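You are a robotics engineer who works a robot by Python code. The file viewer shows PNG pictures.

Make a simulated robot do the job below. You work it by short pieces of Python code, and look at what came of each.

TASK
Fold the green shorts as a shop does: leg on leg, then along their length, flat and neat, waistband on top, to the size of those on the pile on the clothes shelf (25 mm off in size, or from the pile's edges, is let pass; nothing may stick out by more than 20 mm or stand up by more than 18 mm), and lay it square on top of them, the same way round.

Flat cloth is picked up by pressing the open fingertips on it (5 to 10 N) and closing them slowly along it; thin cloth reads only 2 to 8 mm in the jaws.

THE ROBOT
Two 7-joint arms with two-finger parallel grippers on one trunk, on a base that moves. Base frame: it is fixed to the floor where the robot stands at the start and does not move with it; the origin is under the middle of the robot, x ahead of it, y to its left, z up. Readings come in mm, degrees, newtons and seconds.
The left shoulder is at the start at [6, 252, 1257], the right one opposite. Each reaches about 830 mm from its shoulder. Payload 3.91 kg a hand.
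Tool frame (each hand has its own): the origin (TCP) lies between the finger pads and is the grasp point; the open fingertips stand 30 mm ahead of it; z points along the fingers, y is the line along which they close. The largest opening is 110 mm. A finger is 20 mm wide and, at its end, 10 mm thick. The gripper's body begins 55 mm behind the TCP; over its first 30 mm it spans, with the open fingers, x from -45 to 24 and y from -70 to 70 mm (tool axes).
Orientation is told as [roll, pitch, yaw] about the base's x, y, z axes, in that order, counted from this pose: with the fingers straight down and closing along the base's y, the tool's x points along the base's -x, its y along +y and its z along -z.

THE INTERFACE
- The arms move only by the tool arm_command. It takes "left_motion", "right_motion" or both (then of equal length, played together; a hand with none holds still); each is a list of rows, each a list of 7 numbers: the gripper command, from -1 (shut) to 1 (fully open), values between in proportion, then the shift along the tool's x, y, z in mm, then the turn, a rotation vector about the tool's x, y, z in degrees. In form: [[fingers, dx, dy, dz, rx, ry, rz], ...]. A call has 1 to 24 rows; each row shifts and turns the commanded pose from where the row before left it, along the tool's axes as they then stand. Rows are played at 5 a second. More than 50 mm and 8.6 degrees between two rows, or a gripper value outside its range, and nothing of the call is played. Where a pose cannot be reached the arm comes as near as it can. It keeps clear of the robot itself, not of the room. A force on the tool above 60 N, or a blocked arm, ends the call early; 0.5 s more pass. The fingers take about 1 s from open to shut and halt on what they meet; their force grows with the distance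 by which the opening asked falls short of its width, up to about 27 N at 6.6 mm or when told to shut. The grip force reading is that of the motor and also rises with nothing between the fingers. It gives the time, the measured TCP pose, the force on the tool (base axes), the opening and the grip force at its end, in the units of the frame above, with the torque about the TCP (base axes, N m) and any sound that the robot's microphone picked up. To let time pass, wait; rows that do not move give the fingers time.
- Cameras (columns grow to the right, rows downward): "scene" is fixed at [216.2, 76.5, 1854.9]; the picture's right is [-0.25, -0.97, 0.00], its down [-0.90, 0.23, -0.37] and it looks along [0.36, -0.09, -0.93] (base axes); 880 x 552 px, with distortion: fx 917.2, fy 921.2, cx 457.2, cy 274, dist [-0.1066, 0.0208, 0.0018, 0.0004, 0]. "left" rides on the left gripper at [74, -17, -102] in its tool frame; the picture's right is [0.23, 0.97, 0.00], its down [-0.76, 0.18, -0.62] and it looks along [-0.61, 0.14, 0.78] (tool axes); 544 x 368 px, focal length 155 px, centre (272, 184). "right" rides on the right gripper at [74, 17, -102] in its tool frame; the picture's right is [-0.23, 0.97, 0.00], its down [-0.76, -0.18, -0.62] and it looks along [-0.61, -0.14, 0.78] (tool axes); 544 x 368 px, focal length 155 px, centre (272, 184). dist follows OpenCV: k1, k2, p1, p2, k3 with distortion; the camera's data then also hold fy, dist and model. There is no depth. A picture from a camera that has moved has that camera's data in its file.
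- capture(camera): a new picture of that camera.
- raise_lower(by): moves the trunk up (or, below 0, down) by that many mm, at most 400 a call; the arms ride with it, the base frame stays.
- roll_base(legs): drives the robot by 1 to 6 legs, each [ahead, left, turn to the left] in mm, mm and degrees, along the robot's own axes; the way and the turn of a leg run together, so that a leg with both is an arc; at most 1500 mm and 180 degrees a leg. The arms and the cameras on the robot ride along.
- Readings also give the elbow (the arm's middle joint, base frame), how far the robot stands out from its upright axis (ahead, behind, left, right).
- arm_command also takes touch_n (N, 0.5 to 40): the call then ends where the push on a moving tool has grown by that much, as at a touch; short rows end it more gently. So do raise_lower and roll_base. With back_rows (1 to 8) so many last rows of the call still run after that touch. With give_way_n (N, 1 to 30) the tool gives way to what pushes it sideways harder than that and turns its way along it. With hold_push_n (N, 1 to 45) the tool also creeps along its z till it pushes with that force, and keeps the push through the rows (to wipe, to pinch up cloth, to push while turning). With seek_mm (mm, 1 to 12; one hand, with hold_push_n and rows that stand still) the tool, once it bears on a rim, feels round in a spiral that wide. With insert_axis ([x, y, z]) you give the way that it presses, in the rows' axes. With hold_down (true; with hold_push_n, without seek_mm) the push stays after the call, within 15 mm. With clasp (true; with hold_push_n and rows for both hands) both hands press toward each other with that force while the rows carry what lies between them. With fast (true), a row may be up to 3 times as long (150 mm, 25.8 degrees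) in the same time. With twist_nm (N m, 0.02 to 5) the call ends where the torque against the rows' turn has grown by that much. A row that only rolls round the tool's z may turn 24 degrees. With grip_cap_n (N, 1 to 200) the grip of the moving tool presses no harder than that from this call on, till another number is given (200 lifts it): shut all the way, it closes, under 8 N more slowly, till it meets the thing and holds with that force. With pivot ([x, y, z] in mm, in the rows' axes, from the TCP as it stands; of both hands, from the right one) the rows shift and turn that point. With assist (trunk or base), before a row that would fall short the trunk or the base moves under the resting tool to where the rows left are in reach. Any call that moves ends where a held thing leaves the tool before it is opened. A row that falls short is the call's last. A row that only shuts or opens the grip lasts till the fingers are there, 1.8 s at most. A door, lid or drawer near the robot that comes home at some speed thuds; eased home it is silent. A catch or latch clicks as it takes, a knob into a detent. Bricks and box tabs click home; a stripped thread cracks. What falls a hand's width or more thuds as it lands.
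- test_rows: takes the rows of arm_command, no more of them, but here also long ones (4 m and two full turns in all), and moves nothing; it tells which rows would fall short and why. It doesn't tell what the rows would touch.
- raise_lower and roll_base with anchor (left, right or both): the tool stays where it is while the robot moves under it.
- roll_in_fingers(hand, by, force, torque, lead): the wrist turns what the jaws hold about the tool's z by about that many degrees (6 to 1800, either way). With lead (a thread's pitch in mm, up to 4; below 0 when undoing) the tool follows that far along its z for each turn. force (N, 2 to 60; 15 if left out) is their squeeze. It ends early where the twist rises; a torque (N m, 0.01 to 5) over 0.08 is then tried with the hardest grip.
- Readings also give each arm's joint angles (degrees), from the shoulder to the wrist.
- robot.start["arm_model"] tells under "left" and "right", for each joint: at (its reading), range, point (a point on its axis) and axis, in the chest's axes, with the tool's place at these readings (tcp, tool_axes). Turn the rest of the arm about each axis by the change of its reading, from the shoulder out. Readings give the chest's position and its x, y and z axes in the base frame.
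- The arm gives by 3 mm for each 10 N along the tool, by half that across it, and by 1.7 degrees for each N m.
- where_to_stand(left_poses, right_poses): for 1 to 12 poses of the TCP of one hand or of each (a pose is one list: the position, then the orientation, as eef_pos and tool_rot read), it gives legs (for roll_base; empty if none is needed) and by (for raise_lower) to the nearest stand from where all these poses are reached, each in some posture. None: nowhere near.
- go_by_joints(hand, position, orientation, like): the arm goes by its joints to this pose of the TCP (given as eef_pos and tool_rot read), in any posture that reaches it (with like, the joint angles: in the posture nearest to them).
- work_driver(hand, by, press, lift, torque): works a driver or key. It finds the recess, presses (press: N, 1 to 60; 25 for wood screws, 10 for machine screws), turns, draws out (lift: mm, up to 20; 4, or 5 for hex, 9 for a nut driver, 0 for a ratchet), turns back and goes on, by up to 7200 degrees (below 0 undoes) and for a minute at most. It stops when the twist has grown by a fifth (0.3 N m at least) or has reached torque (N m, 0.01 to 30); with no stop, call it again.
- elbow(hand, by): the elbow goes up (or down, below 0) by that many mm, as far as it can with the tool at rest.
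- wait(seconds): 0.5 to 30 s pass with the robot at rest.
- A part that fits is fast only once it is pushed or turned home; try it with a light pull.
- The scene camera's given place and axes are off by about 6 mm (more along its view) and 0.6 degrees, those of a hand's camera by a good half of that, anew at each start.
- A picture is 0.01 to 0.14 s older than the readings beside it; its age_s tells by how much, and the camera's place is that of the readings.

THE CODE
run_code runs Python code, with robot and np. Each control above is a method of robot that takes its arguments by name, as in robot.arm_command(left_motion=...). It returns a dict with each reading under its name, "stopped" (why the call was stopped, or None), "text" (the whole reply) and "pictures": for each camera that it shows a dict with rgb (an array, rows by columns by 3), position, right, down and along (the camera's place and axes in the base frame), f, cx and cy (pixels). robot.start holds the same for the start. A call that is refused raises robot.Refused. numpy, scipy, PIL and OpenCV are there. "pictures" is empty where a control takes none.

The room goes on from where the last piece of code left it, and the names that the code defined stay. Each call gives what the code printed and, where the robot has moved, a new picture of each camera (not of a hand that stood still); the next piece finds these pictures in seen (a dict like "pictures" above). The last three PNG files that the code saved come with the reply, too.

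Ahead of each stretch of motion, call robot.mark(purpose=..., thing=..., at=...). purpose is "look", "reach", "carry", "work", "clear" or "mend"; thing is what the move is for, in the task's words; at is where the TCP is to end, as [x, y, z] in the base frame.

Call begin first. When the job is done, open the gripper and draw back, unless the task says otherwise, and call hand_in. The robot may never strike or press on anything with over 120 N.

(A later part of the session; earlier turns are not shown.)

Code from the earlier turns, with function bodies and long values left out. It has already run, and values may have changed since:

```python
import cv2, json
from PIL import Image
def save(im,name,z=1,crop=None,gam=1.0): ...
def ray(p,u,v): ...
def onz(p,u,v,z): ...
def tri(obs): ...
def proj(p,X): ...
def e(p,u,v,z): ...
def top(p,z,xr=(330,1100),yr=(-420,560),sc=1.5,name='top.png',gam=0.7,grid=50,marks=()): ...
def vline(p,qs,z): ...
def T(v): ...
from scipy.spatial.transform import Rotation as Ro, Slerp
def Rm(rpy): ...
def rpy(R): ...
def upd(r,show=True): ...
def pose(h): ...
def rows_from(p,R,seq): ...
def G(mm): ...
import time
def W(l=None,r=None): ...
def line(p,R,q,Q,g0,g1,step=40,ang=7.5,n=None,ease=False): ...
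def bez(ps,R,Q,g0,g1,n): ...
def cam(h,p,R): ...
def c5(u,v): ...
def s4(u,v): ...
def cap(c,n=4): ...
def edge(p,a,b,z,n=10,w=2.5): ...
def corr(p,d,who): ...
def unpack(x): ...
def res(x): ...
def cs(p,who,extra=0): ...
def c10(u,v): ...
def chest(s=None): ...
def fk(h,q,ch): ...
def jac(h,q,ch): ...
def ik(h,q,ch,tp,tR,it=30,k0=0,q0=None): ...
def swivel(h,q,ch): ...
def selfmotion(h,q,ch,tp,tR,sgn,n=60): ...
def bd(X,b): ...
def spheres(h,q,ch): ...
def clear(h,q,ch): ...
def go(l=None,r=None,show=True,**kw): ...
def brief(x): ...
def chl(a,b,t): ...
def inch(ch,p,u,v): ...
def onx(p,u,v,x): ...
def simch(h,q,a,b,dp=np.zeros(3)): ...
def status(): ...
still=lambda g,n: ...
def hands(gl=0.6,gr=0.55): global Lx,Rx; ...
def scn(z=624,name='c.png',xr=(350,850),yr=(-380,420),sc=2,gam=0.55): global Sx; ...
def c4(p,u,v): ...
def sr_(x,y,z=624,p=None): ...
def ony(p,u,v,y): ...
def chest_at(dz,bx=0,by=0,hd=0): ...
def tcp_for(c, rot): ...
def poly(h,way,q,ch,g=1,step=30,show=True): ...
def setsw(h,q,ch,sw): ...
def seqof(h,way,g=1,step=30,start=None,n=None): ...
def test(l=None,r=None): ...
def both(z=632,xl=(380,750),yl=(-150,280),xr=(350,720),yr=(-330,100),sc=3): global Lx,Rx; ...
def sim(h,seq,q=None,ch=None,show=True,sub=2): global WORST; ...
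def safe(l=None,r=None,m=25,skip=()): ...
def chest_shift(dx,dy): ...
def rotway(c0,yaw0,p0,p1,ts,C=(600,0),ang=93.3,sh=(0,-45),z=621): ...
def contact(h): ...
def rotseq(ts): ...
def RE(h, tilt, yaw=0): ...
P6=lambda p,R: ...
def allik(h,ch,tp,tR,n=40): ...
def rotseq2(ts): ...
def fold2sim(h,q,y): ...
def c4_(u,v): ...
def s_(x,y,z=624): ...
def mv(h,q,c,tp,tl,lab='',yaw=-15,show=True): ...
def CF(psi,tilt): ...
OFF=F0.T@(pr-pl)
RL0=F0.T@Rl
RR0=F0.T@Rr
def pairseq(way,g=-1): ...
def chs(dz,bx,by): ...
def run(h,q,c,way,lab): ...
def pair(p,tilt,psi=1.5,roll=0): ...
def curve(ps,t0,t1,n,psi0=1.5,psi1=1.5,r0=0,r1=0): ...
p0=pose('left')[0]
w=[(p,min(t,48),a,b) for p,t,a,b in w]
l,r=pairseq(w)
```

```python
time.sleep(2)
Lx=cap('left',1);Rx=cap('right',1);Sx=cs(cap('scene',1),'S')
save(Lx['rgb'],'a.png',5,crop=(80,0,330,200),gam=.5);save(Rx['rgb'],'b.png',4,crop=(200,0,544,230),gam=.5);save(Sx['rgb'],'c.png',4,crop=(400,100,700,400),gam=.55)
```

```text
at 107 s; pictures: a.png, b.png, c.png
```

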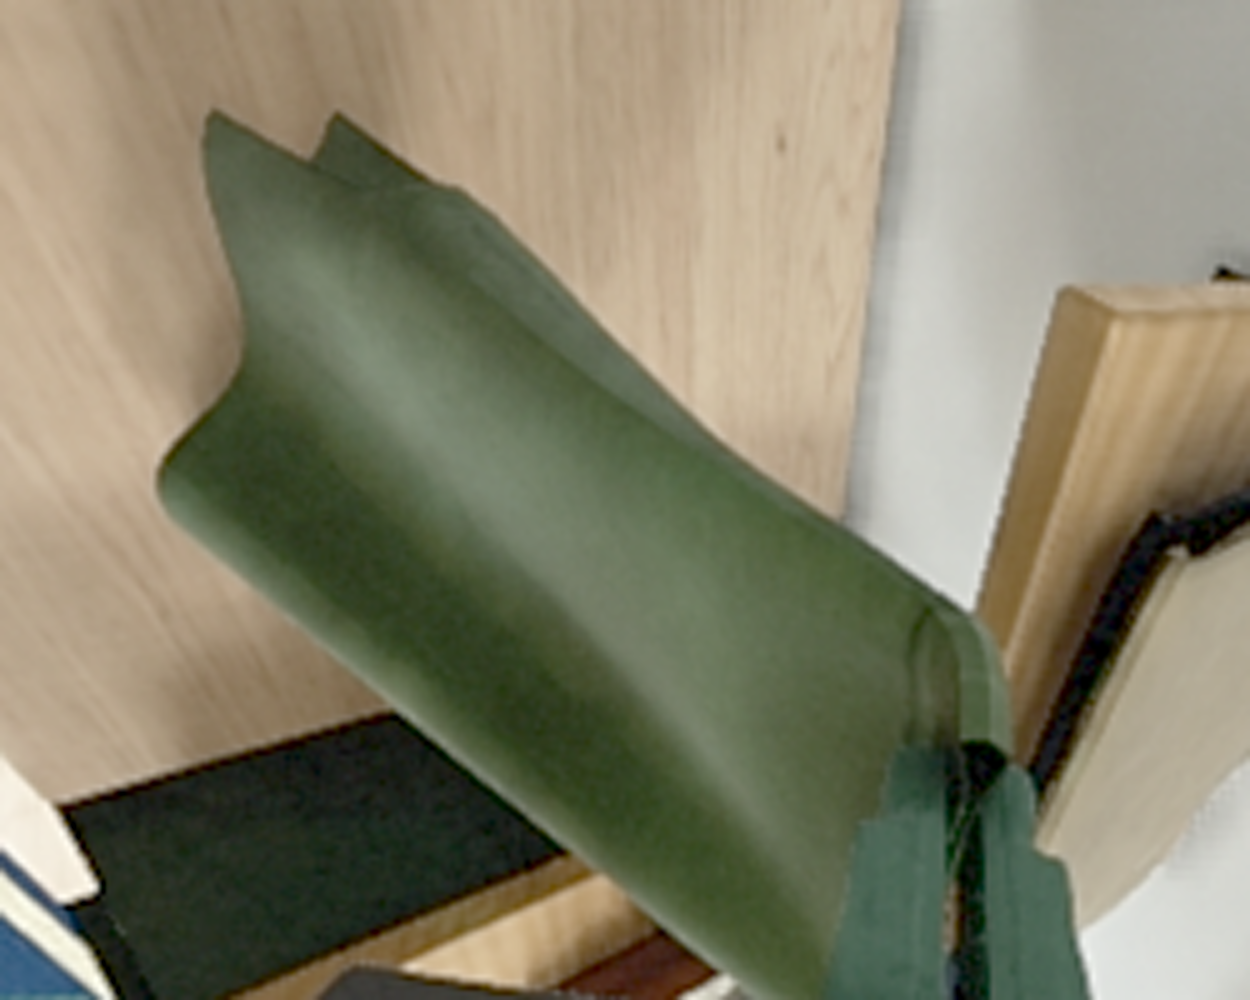

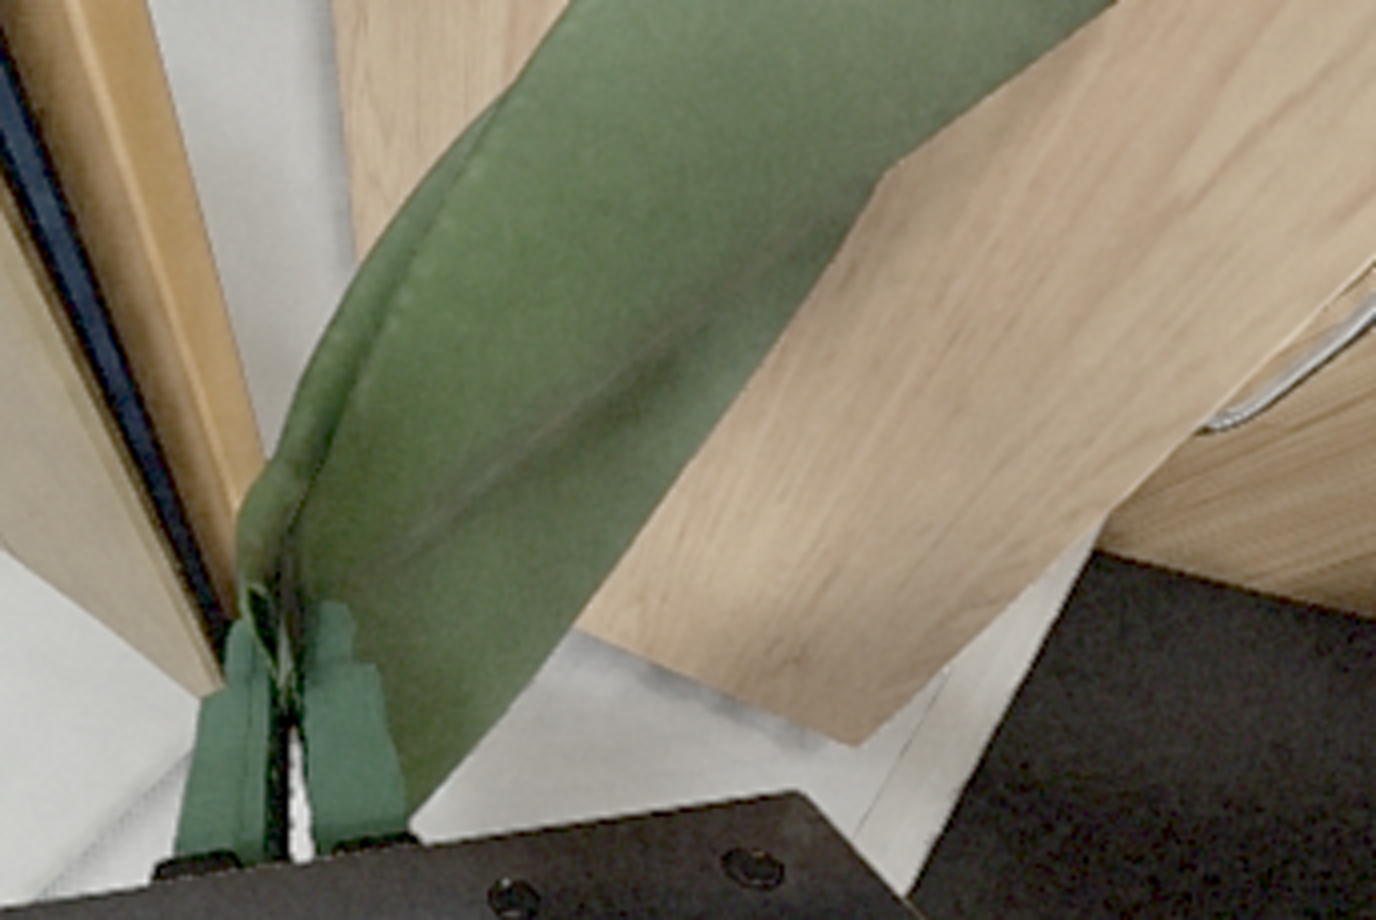

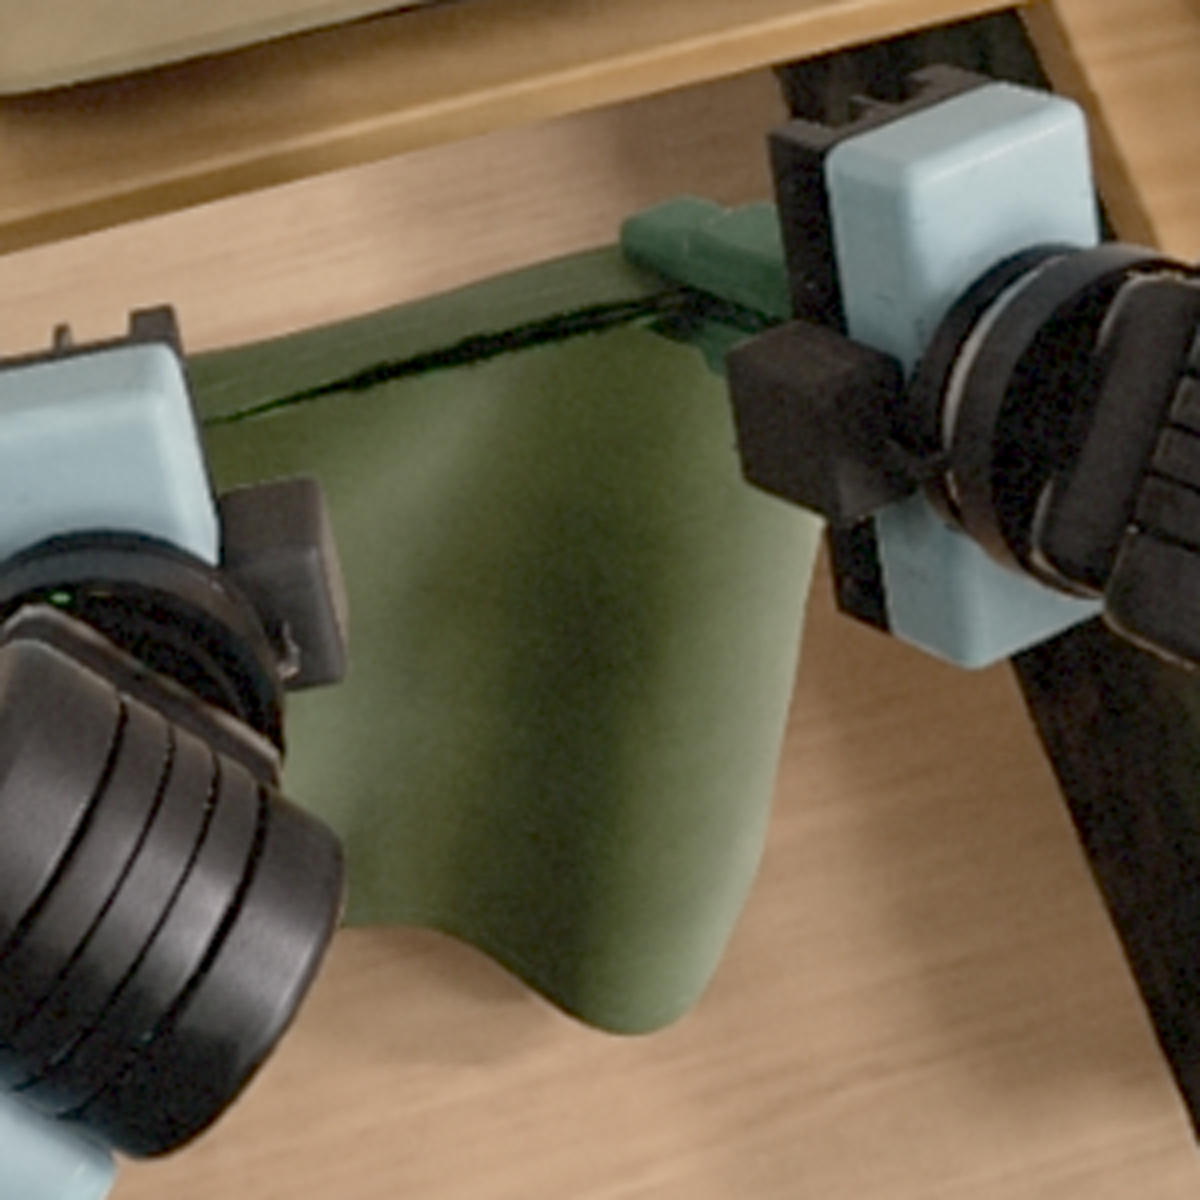

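```python
p0=pose('left')[0]
w=curve([p0,[590,-3,1146]],48,48,7,1.5,4,0,-10)
l,r=pairseq(w);print(r[-1][1])
robot.mark(purpose='mend',thing='green shorts: hang them straight',at=[590,-3,1146])
def look3():
    global Lx,Rx,Sx
    Lx=cap('left',1);Rx=cap('right',1);Sx=cs(cap('scene',1),'S')
    save(Lx['rgb'],'a.png',4,crop=(60,0,400,230),gam=.5);save(Rx['rgb'],'b.png',4,crop=(170,0,510,230),gam=.5);top(Sx,625,xr=(330,800),yr=(-380,200),sc=2,name='c.png',gam=.55)
if safe(l,r):
    go(l,r);time.sleep(1.5);look3()
```

```text
[ 607.05982807 -138.42345861 1115.40612168]
left err 0.0 lim (25, 6, 6) q [109.   8. -53.  77.  35. -90. -47.] elbow [ 289.  220. 1118.] sw 56 {}
right err 0.0 lim (50, 6, 0) q [113.  30. -72.  84.  65. -56. -40.] elbow [ 283. -448. 1140.] sw 75 {}
every row is in reach
stopped: None t 109.7
  left [589.5, -3.2, 1145.6] [47.5, 0.7, -94.6] F [0.0, -1.3, -0.6] open 4.2 grip 26.8 q [108.6, 7.7, -53.3, 76.4, 34.8, -90.1, -47.0] elbow [289.1, 219.2, 1117.9]
  right [607.0, -139.0, 1116.4] [-51.9, -20.3, 107.9] F [0.5, 1.2, -0.6] open 5.2 grip 27.5 q [113.4, 29.8, -71.5, 83.6, 64.3, -56.1, -39.5] elbow [283.0, -446.9, 1140.1]
  base [-96.6, -70.4, 2.1] chest [-52.0, -66.0, 1153.1] [0.8975, 0.0318, -0.4399] out [730.0, 290.0, 350.0, 470.0] trunk [-407.0, 107.0]
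   ["left joints allow a turn about the tool's z of: [140.0, -180.0]", "right joints allow a turn about the tool's z of: [260.0, -140.0]", 'stops so far: 1']
at 112 s; pictures: scene, right, left, a.png, b.png, c.png
```

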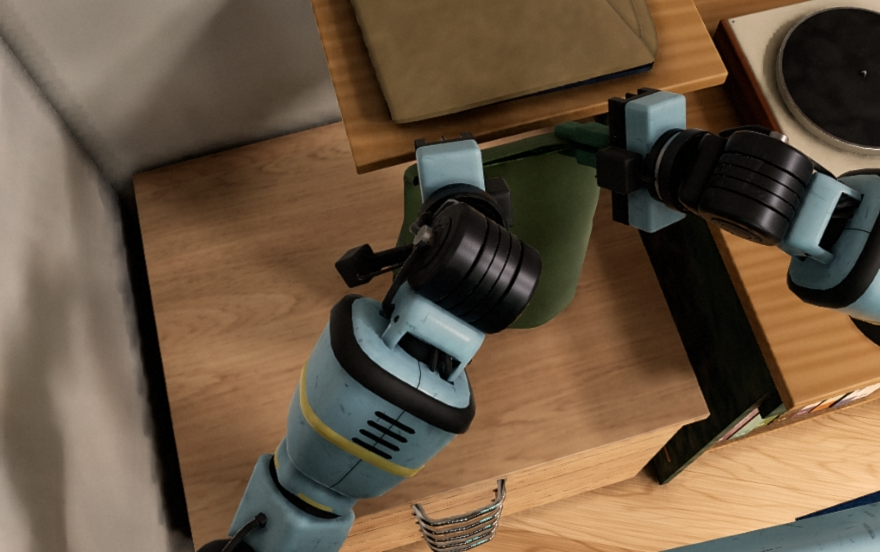

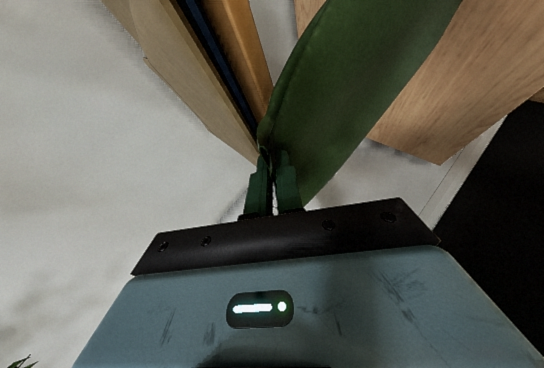

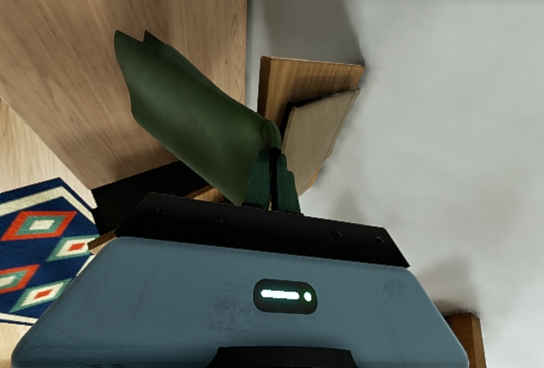

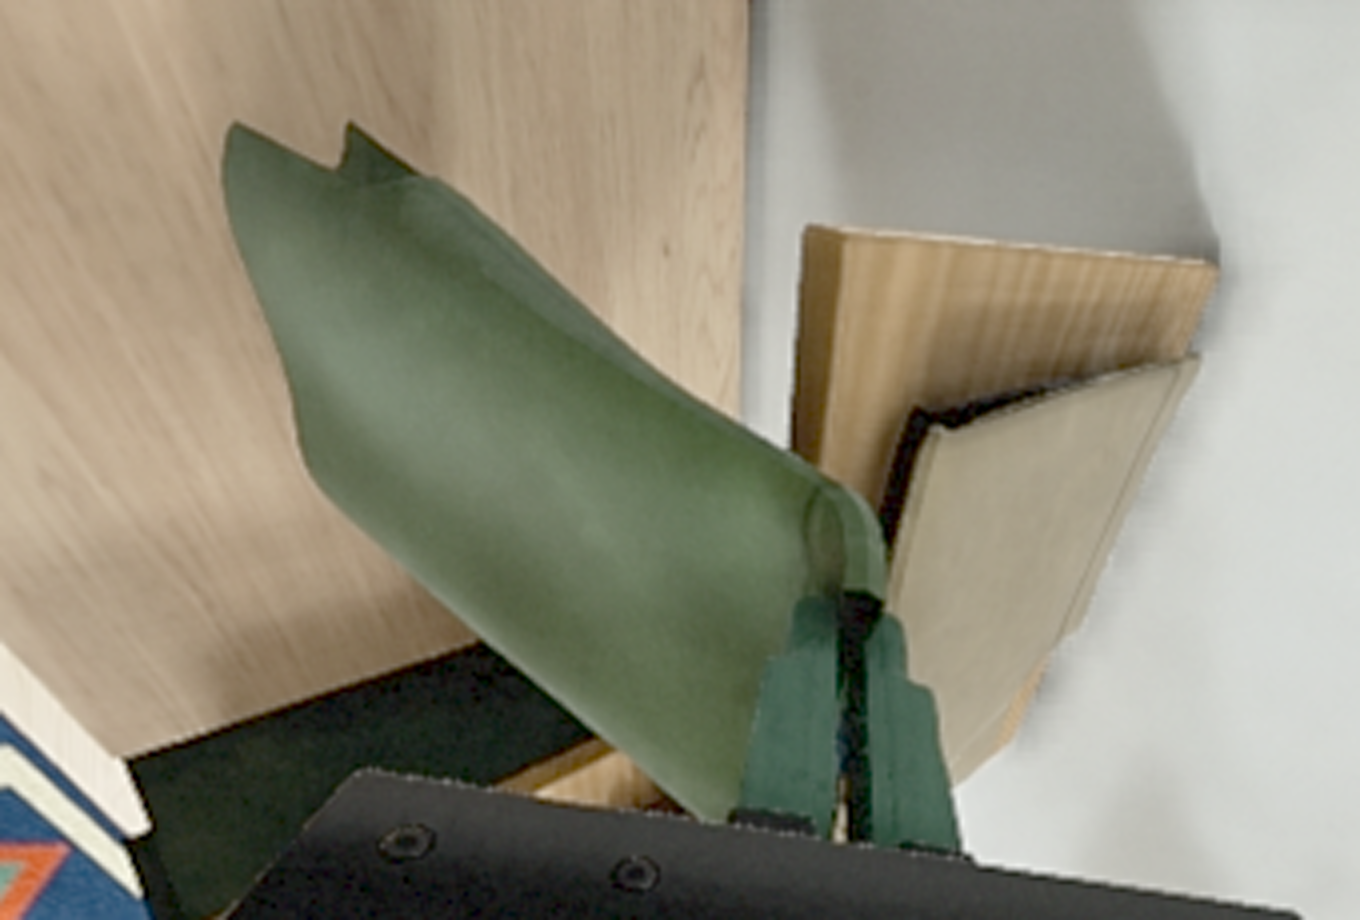

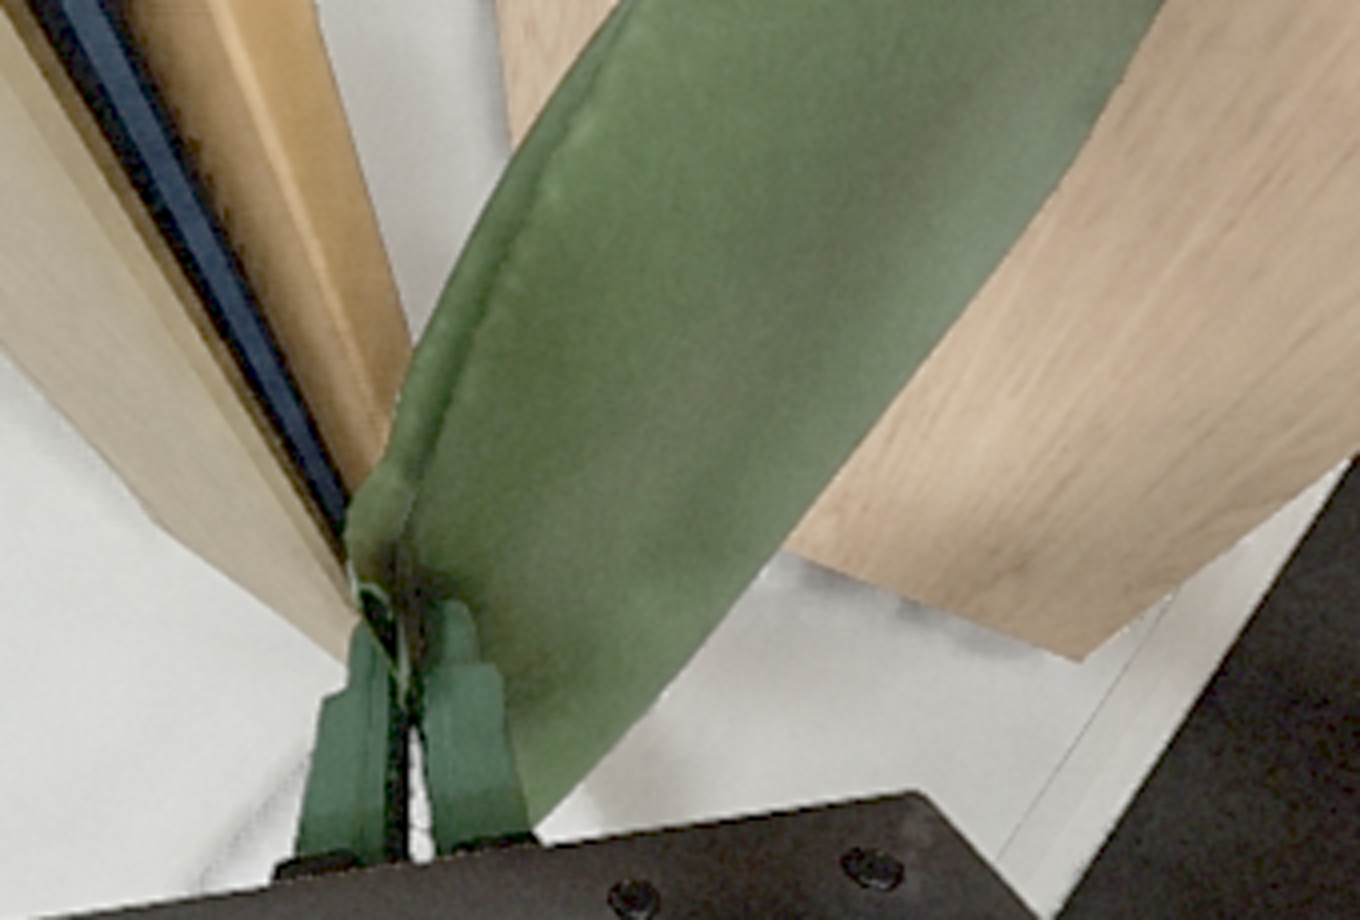

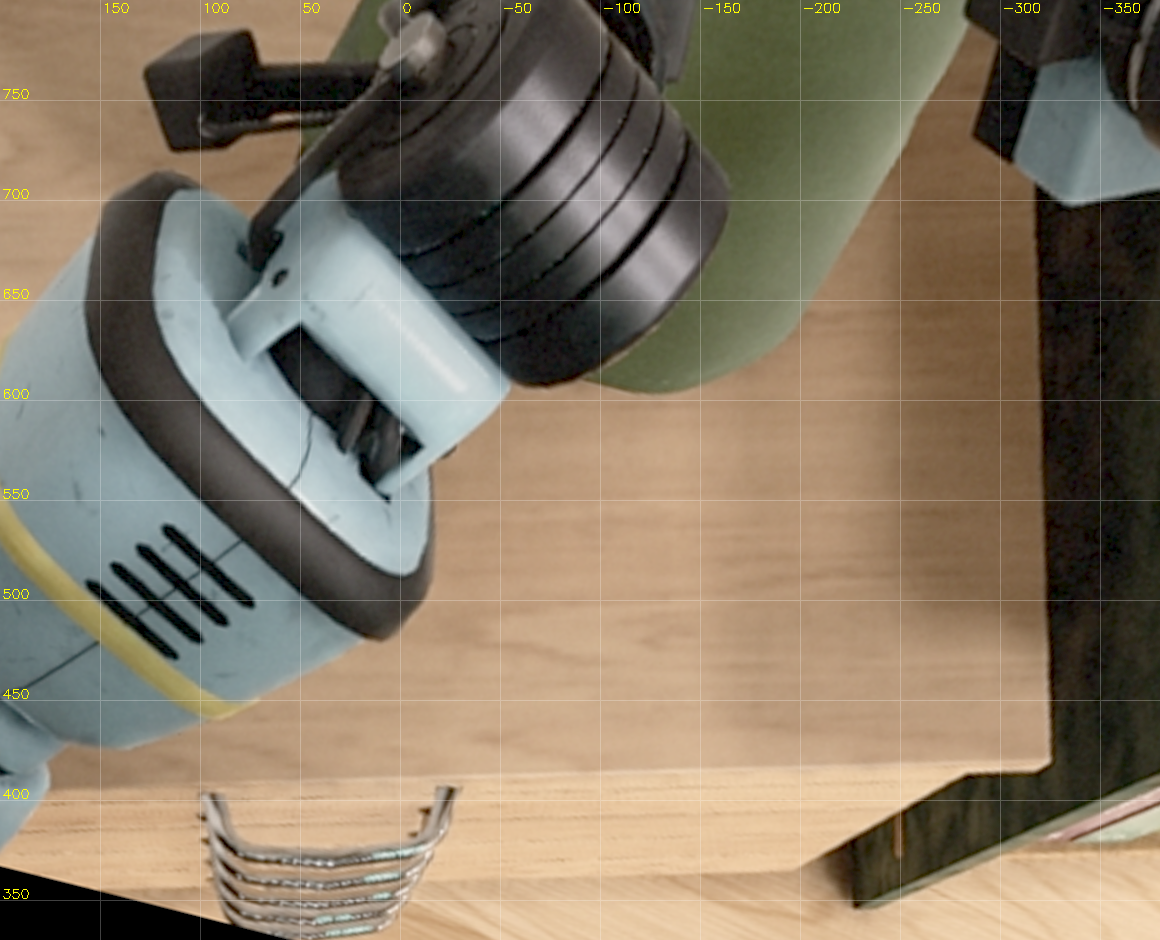

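```python
from scipy.interpolate import PchipInterpolator as PI
def keys(K,n):
    K=np.array(K,float);out=[]
    f=PI(K[:,0],K[:,1:])
    for t in np.linspace(K[0,0],K[-1,0],n+1)[1:]:
        v=f(t);out.append((v[:3],v[3],v[4],v[5]))
    return out
p0=pose('left')[0]
K=[[0,*p0,48,4,-10],[4,600,-22,1134,48,-11,-10],[7,555,-16,1095,46,-12,-10],[10,495,0,1050,43,-9,-7],[13,435,20,1005,40,-4,-3],[16,388,33,968,37,-1,0]]
l,r=pairseq(keys(K,16))
robot.mark(purpose='mend',thing='green shorts: lay the legs down square',at=[388,33,968])
if safe(l,r):
    go(l,r);time.sleep(.5);look3()
```

```text
left err 0.0 lim (17, 4, 15) q [ 76.  28. -52. 127.  37. -97. -27.] elbow [197. 333. 963.] sw 53 {'frame': (55, 'elbow', 12)}
right err 0.0 lim (19, 4, 15) q [103.  34. -83. 125.  44. -79.  -1.] elbow [ 266. -468. 1081.] sw 81 {}
every row is in reach
stopped: None t 115.9
  left [388.9, 34.8, 966.8] [38.0, -10.0, -98.5] F [0.2, -0.6, 0.1] open 4.2 grip 27.0 q [75.7, 28.6, -51.6, 127.2, 36.0, -96.8, -28.0] elbow [195.2, 334.0, 962.1]
  right [391.7, -105.2, 959.7] [-38.1, -13.3, 99.8] F [0.7, 0.2, -0.5] open 5.2 grip 27.1 q [102.9, 33.6, -83.5, 125.5, 43.6, -79.7, -0.8] elbow [267.0, -466.0, 1080.0]
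  base [-96.6, -70.4, 2.1] chest [-51.7, -65.8, 1152.6] [0.8973, 0.0318, -0.4403] out [520.0, 290.0, 470.0, 480.0] trunk [-407.0, 107.0]
   ["left joints allow a turn about the tool's z of: [210.0, -170.0]", "right joints allow a turn about the tool's z of: [240.0, -230.0]", 'stops so far: 1']
at 117 s; pictures: scene, right, left, a.png, b.png, c.png
```

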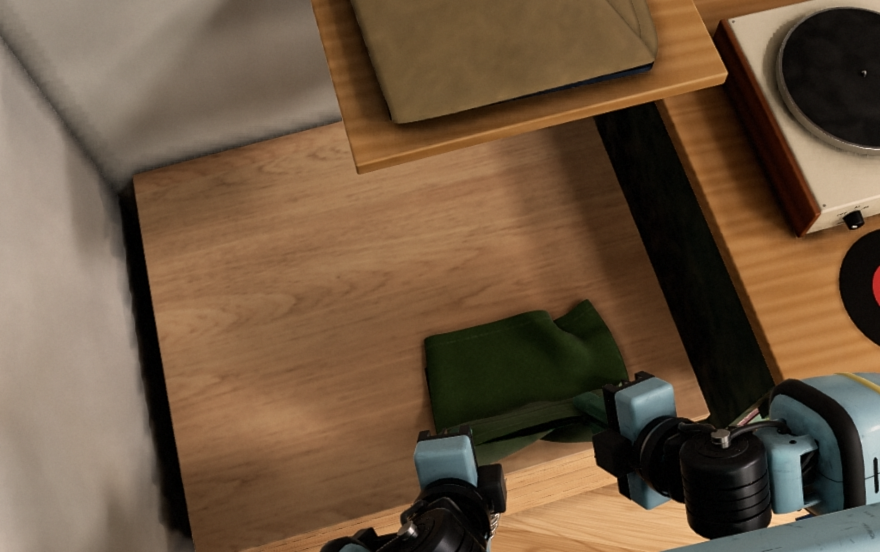

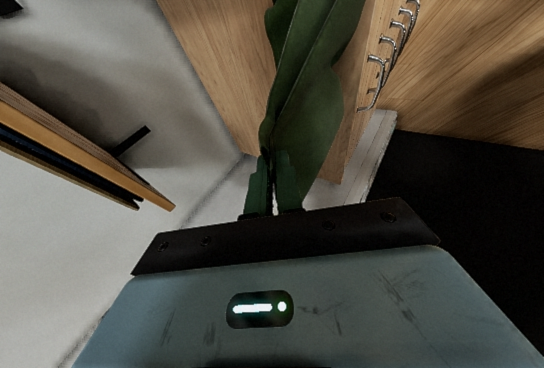

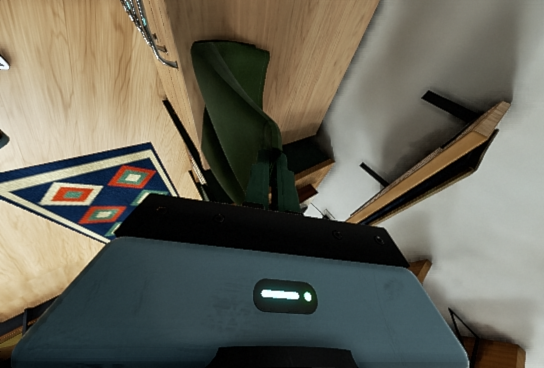

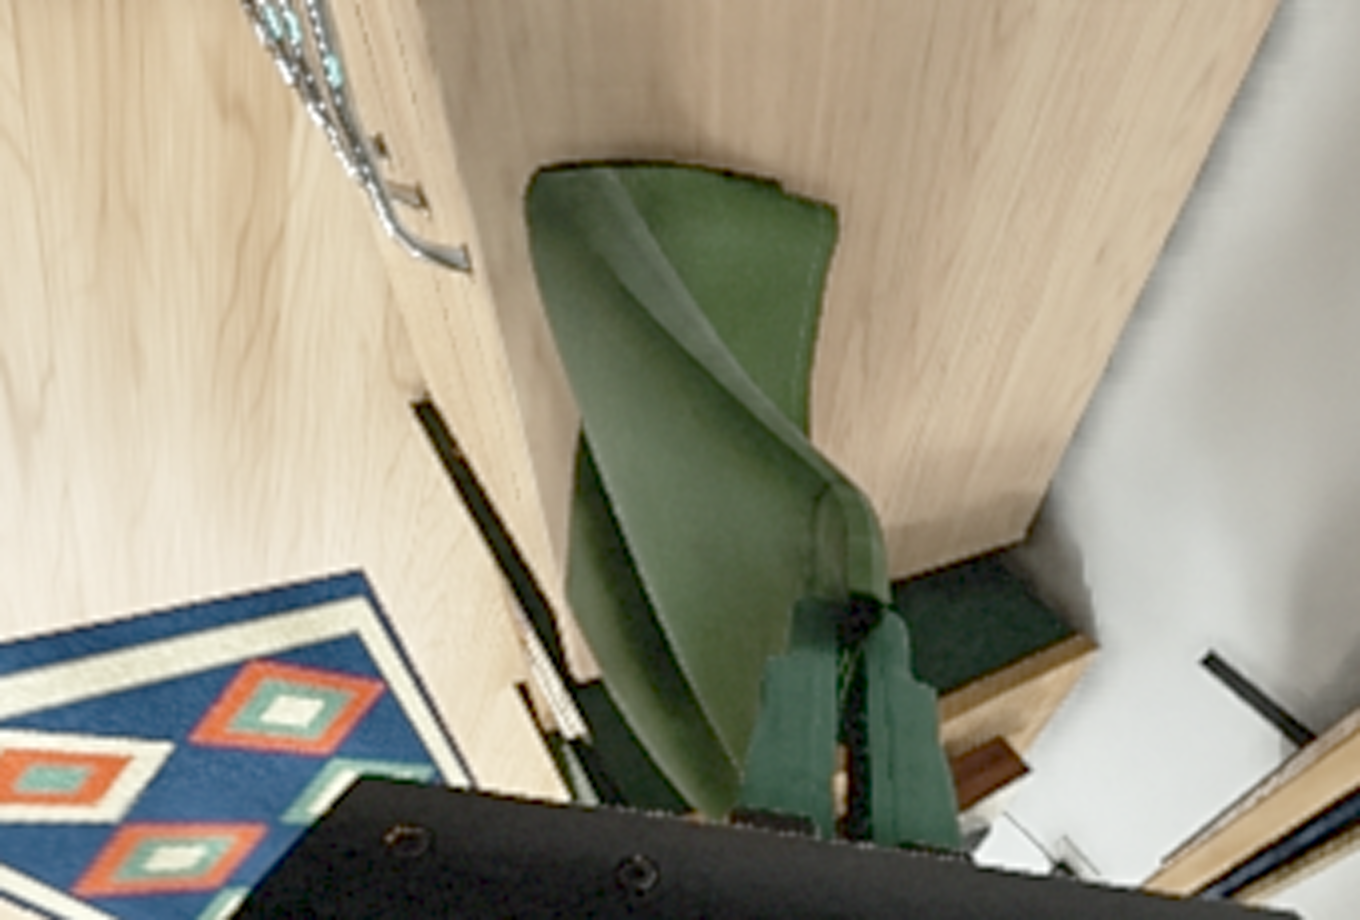

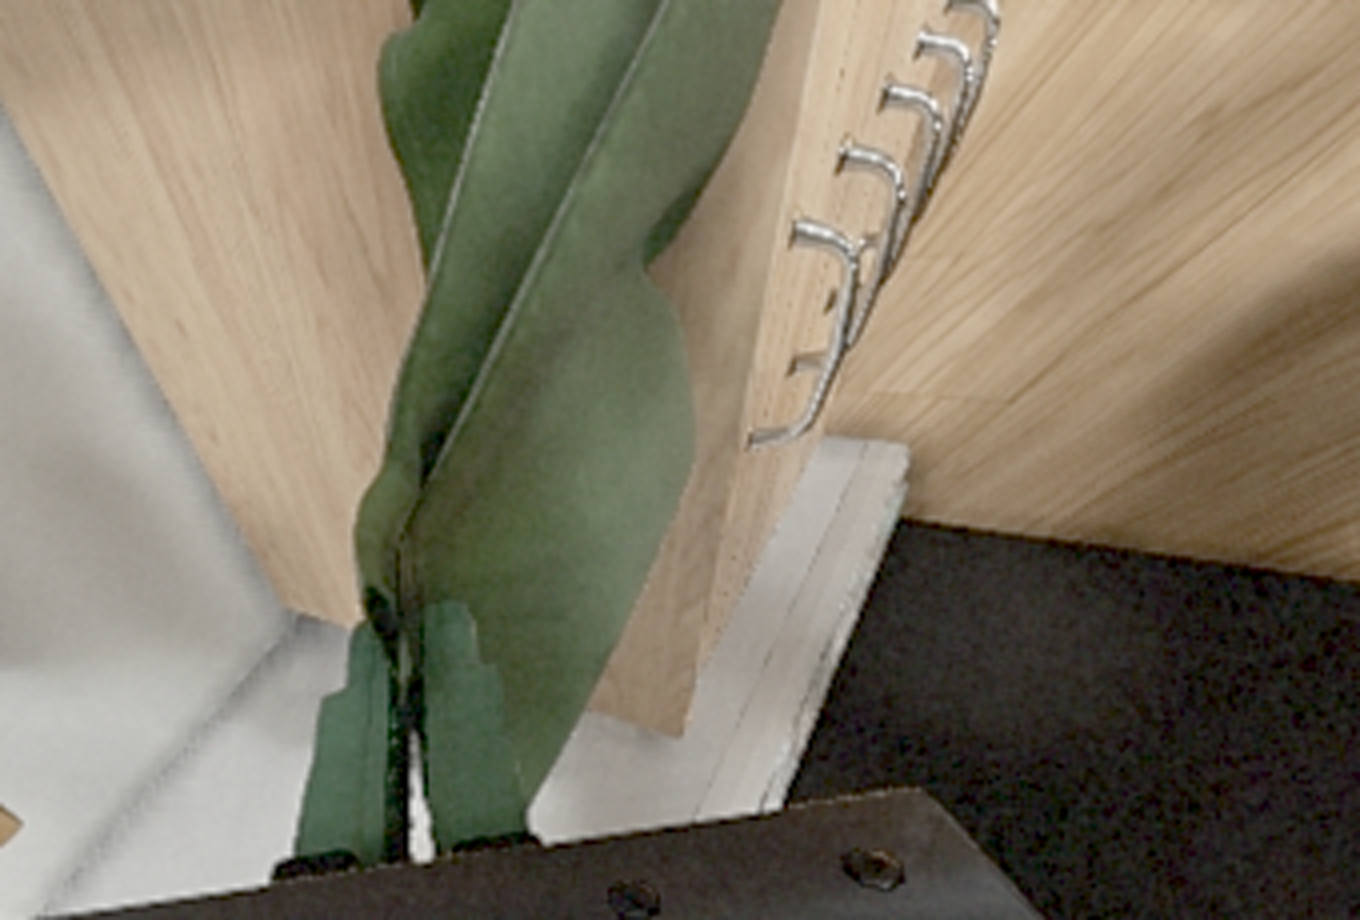

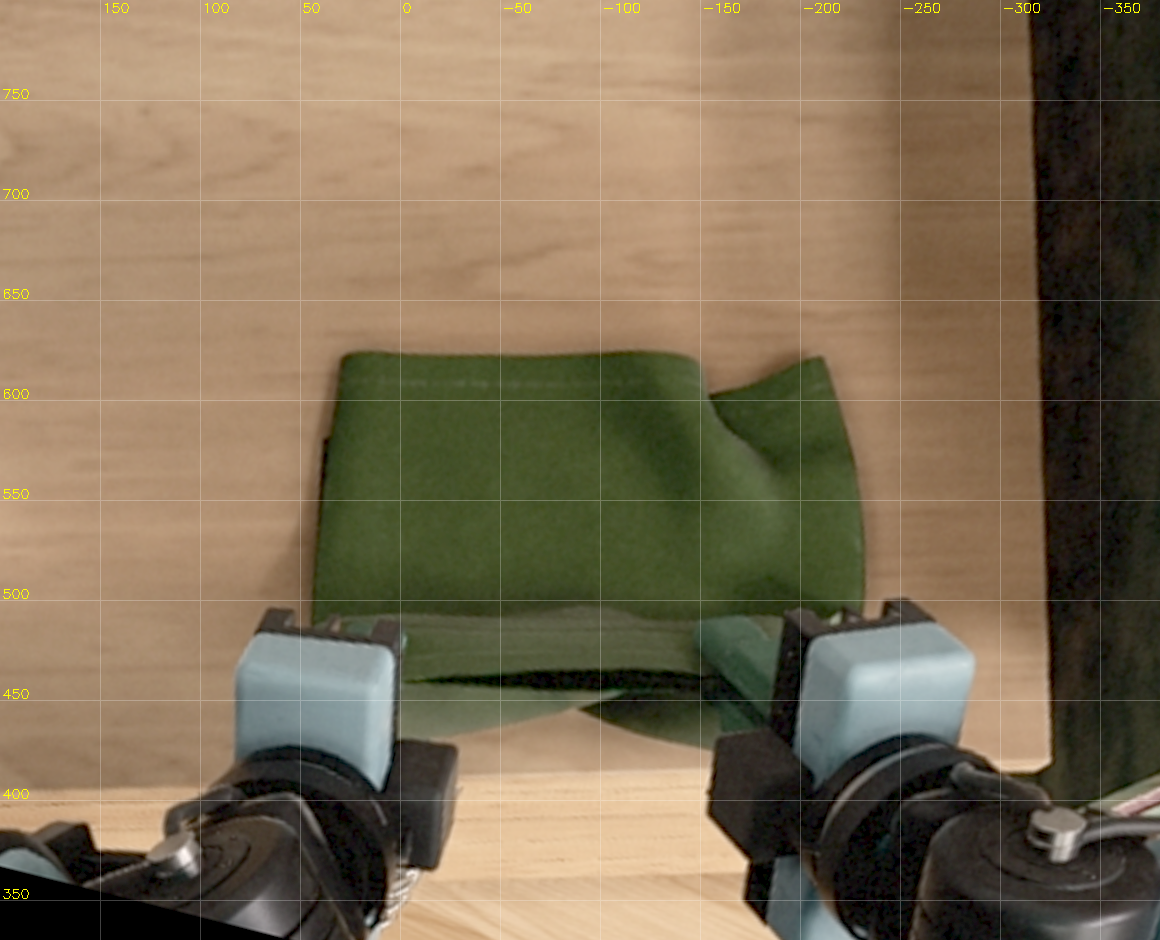

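```python
p0=pose('left')[0]
l,r=pairseq(curve([p0,[343,42,966]],37,38,6,-1,-1,0,0))
robot.mark(purpose='work',thing='green shorts: pull the legs even',at=[343,42,966])
if safe(l,r):
    go(l,r);time.sleep(.5);look3()
```

```text
left err 0.0 lim (7, 4, 5) q [  73.   31.  -52.  137.   35. -101.  -23.] elbow [181. 346. 953.] sw 53 {'frame': (60, 'elbow', 0)}
right err 0.0 lim (11, 4, 5) q [102.  32. -85. 133.  40. -86.   6.] elbow [ 270. -457. 1074.] sw 80 {}
every row is in reach
stopped: None t 118.3
  left [342.9, 42.0, 965.6] [38.2, -10.5, -98.2] F [0.3, 0.0, -0.5] open 4.2 grip 27.0 q [73.2, 31.2, -52.4, 136.6, 35.1, -100.5, -22.7] elbow [181.0, 346.9, 956.1]
  right [346.9, -97.8, 957.9] [-38.6, -13.3, 100.1] F [0.9, -0.3, -0.6] open 5.2 grip 27.2 q [102.4, 32.0, -85.3, 132.8, 40.6, -85.4, 6.0] elbow [269.9, -458.0, 1076.2]
  base [-96.6, -70.4, 2.1] chest [-52.0, -65.7, 1153.1] [0.8977, 0.0317, -0.4395] out [470.0, 290.0, 480.0, 470.0] trunk [-407.0, 107.0]
   ["left joints allow a turn about the tool's z of: [220.0, -230.0]", "right joints allow a turn about the tool's z of: [240.0, -240.0]", 'stops so far: 1']
at 119 s; pictures: scene, right, left, a.png, b.png, c.png
```

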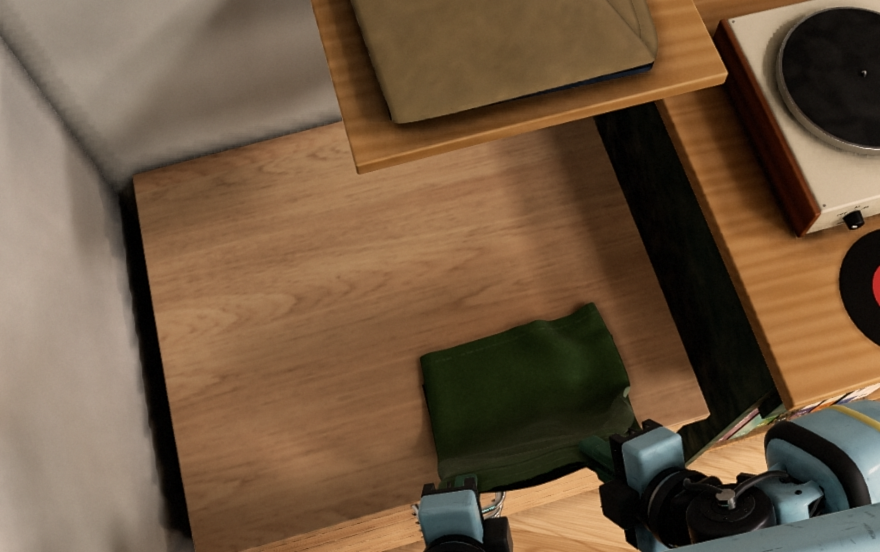

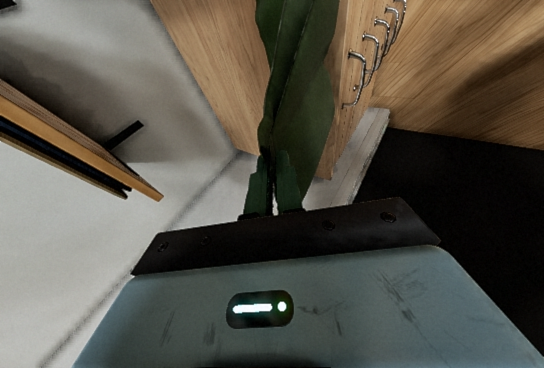

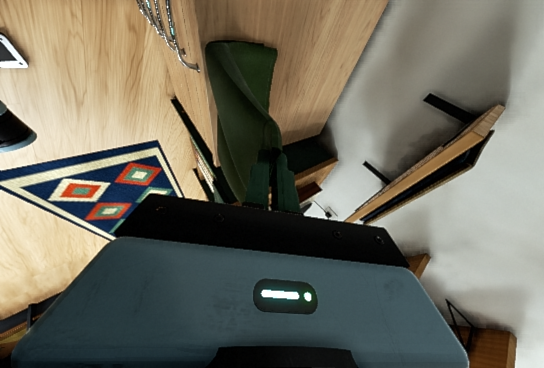

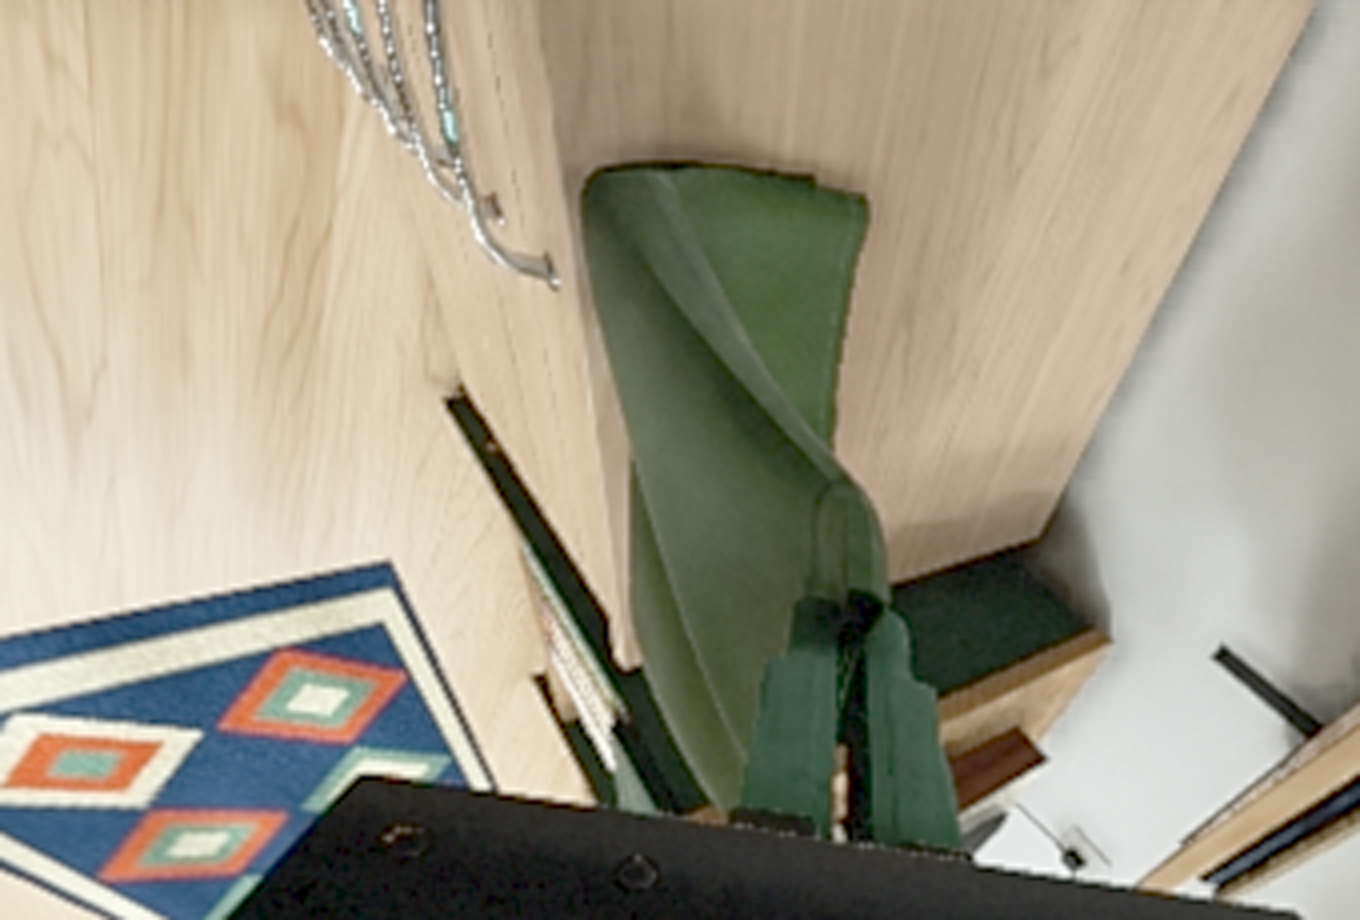

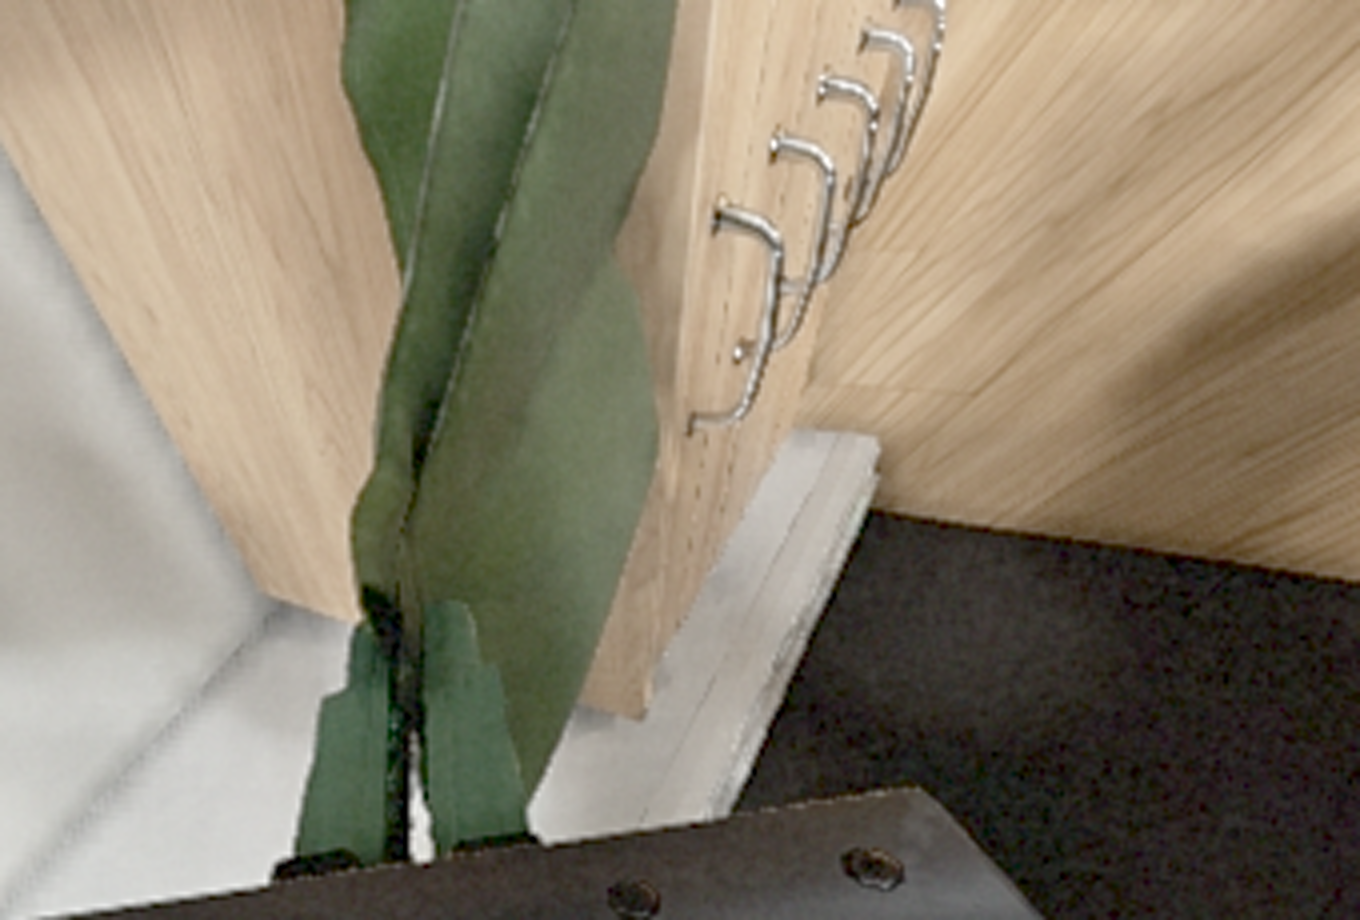

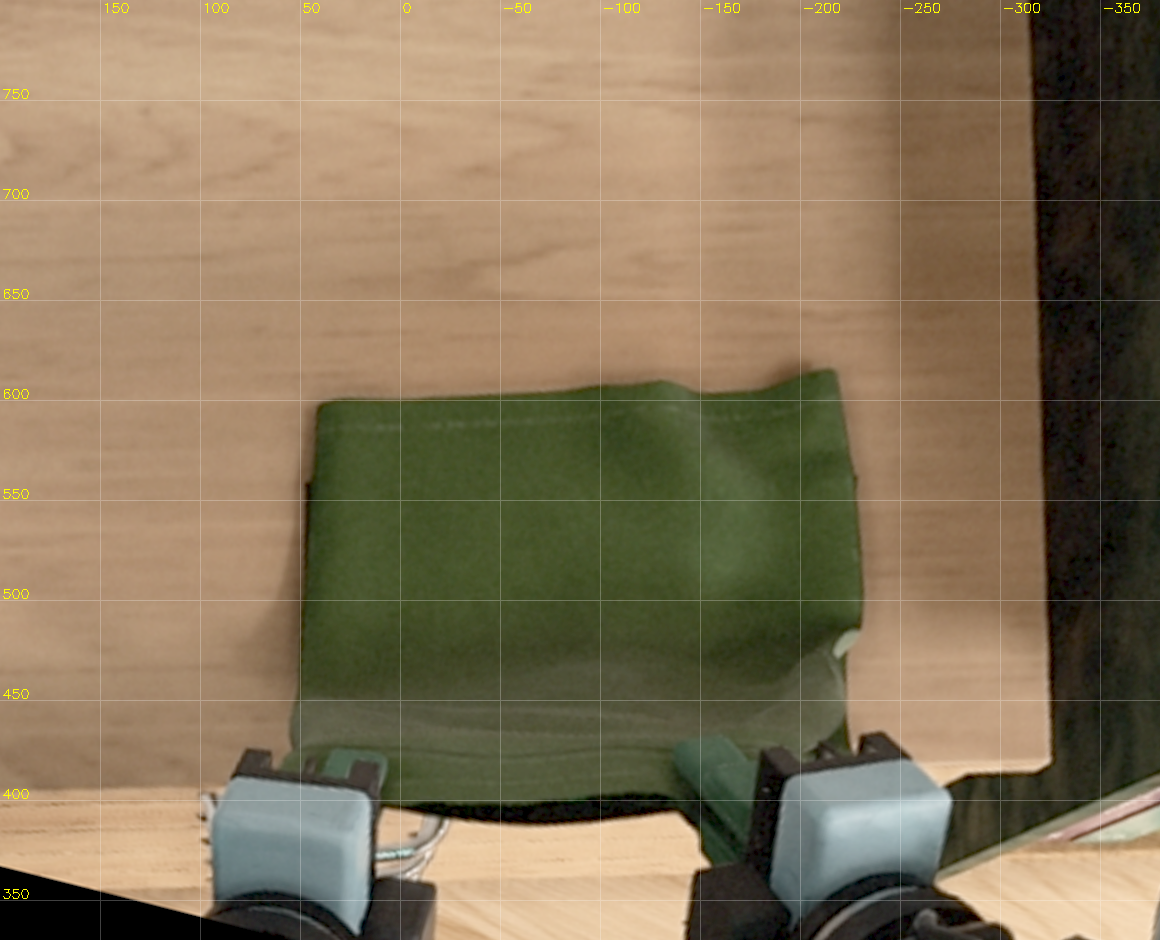

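```python
Lx=cap('left',6);Rx=cap('right',6);Lc=cs(Lx,'L');Rc=cs(Rx,'R')
def side(p,y,xr=(330,680),zr=(590,980),sc=3,name='a.png',gam=.45):
    xs=np.arange(xr[0],xr[1],1/sc);zs=np.arange(zr[1],zr[0],-1/sc);Z,X=np.meshgrid(zs,xs,indexing='ij')
    Wp=np.c_[X.ravel(),np.full(X.size,y),Z.ravel()];uv=proj(p,Wp);uv[((Wp-p['position'])@p['along'])<1]=-99
    uv=uv.reshape(*X.shape,2).astype(np.float32);im=cv2.remap(p['rgb'],uv[...,0],uv[...,1],cv2.INTER_CUBIC);im=(255*(im/255.)**gam).astype(np.uint8);ov=im.copy()
    for x in range(int(np.ceil(xr[0]/25))*25,xr[1],25):
        c=int((x-xr[0])*sc);cv2.line(ov,(c,0),(c,im.shape[0]),(255,255,255),1)
        for o in(im,ov):cv2.putText(o,str(x),(c+2,12),0,.45,(255,255,0),1)
    for z in range(int(np.ceil(zr[0]/25))*25,zr[1],25):
        r=int((zr[1]-z)*sc);cv2.line(ov,(0,r),(im.shape[1],r),(255,255,255),1)
        for o in(im,ov):cv2.putText(o,str(z),(2,r-2),0,.45,(255,255,0),1)
    Image.fromarray(cv2.addWeighted(im,.75,ov,.25,0)).save(name)
print(Lc['position'],Rc['position'])
save(Lx['rgb'],'a.png',12,crop=(195,25,295,115),gam=.4)
save(Rx['rgb'],'b.png',8,crop=(235,0,365,130),gam=.4)
Sx=cs(cap('scene',6),'S');save(Sx['rgb'],'c.png',5,crop=(400,280,670,500),gam=.4)
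```

```text
[ 278.55307129  139.14343949 1023.7130072 ] [ 291.34517628 -198.310011   1007.76022165]
at 119 s; pictures: a.png, b.png, c.png
```

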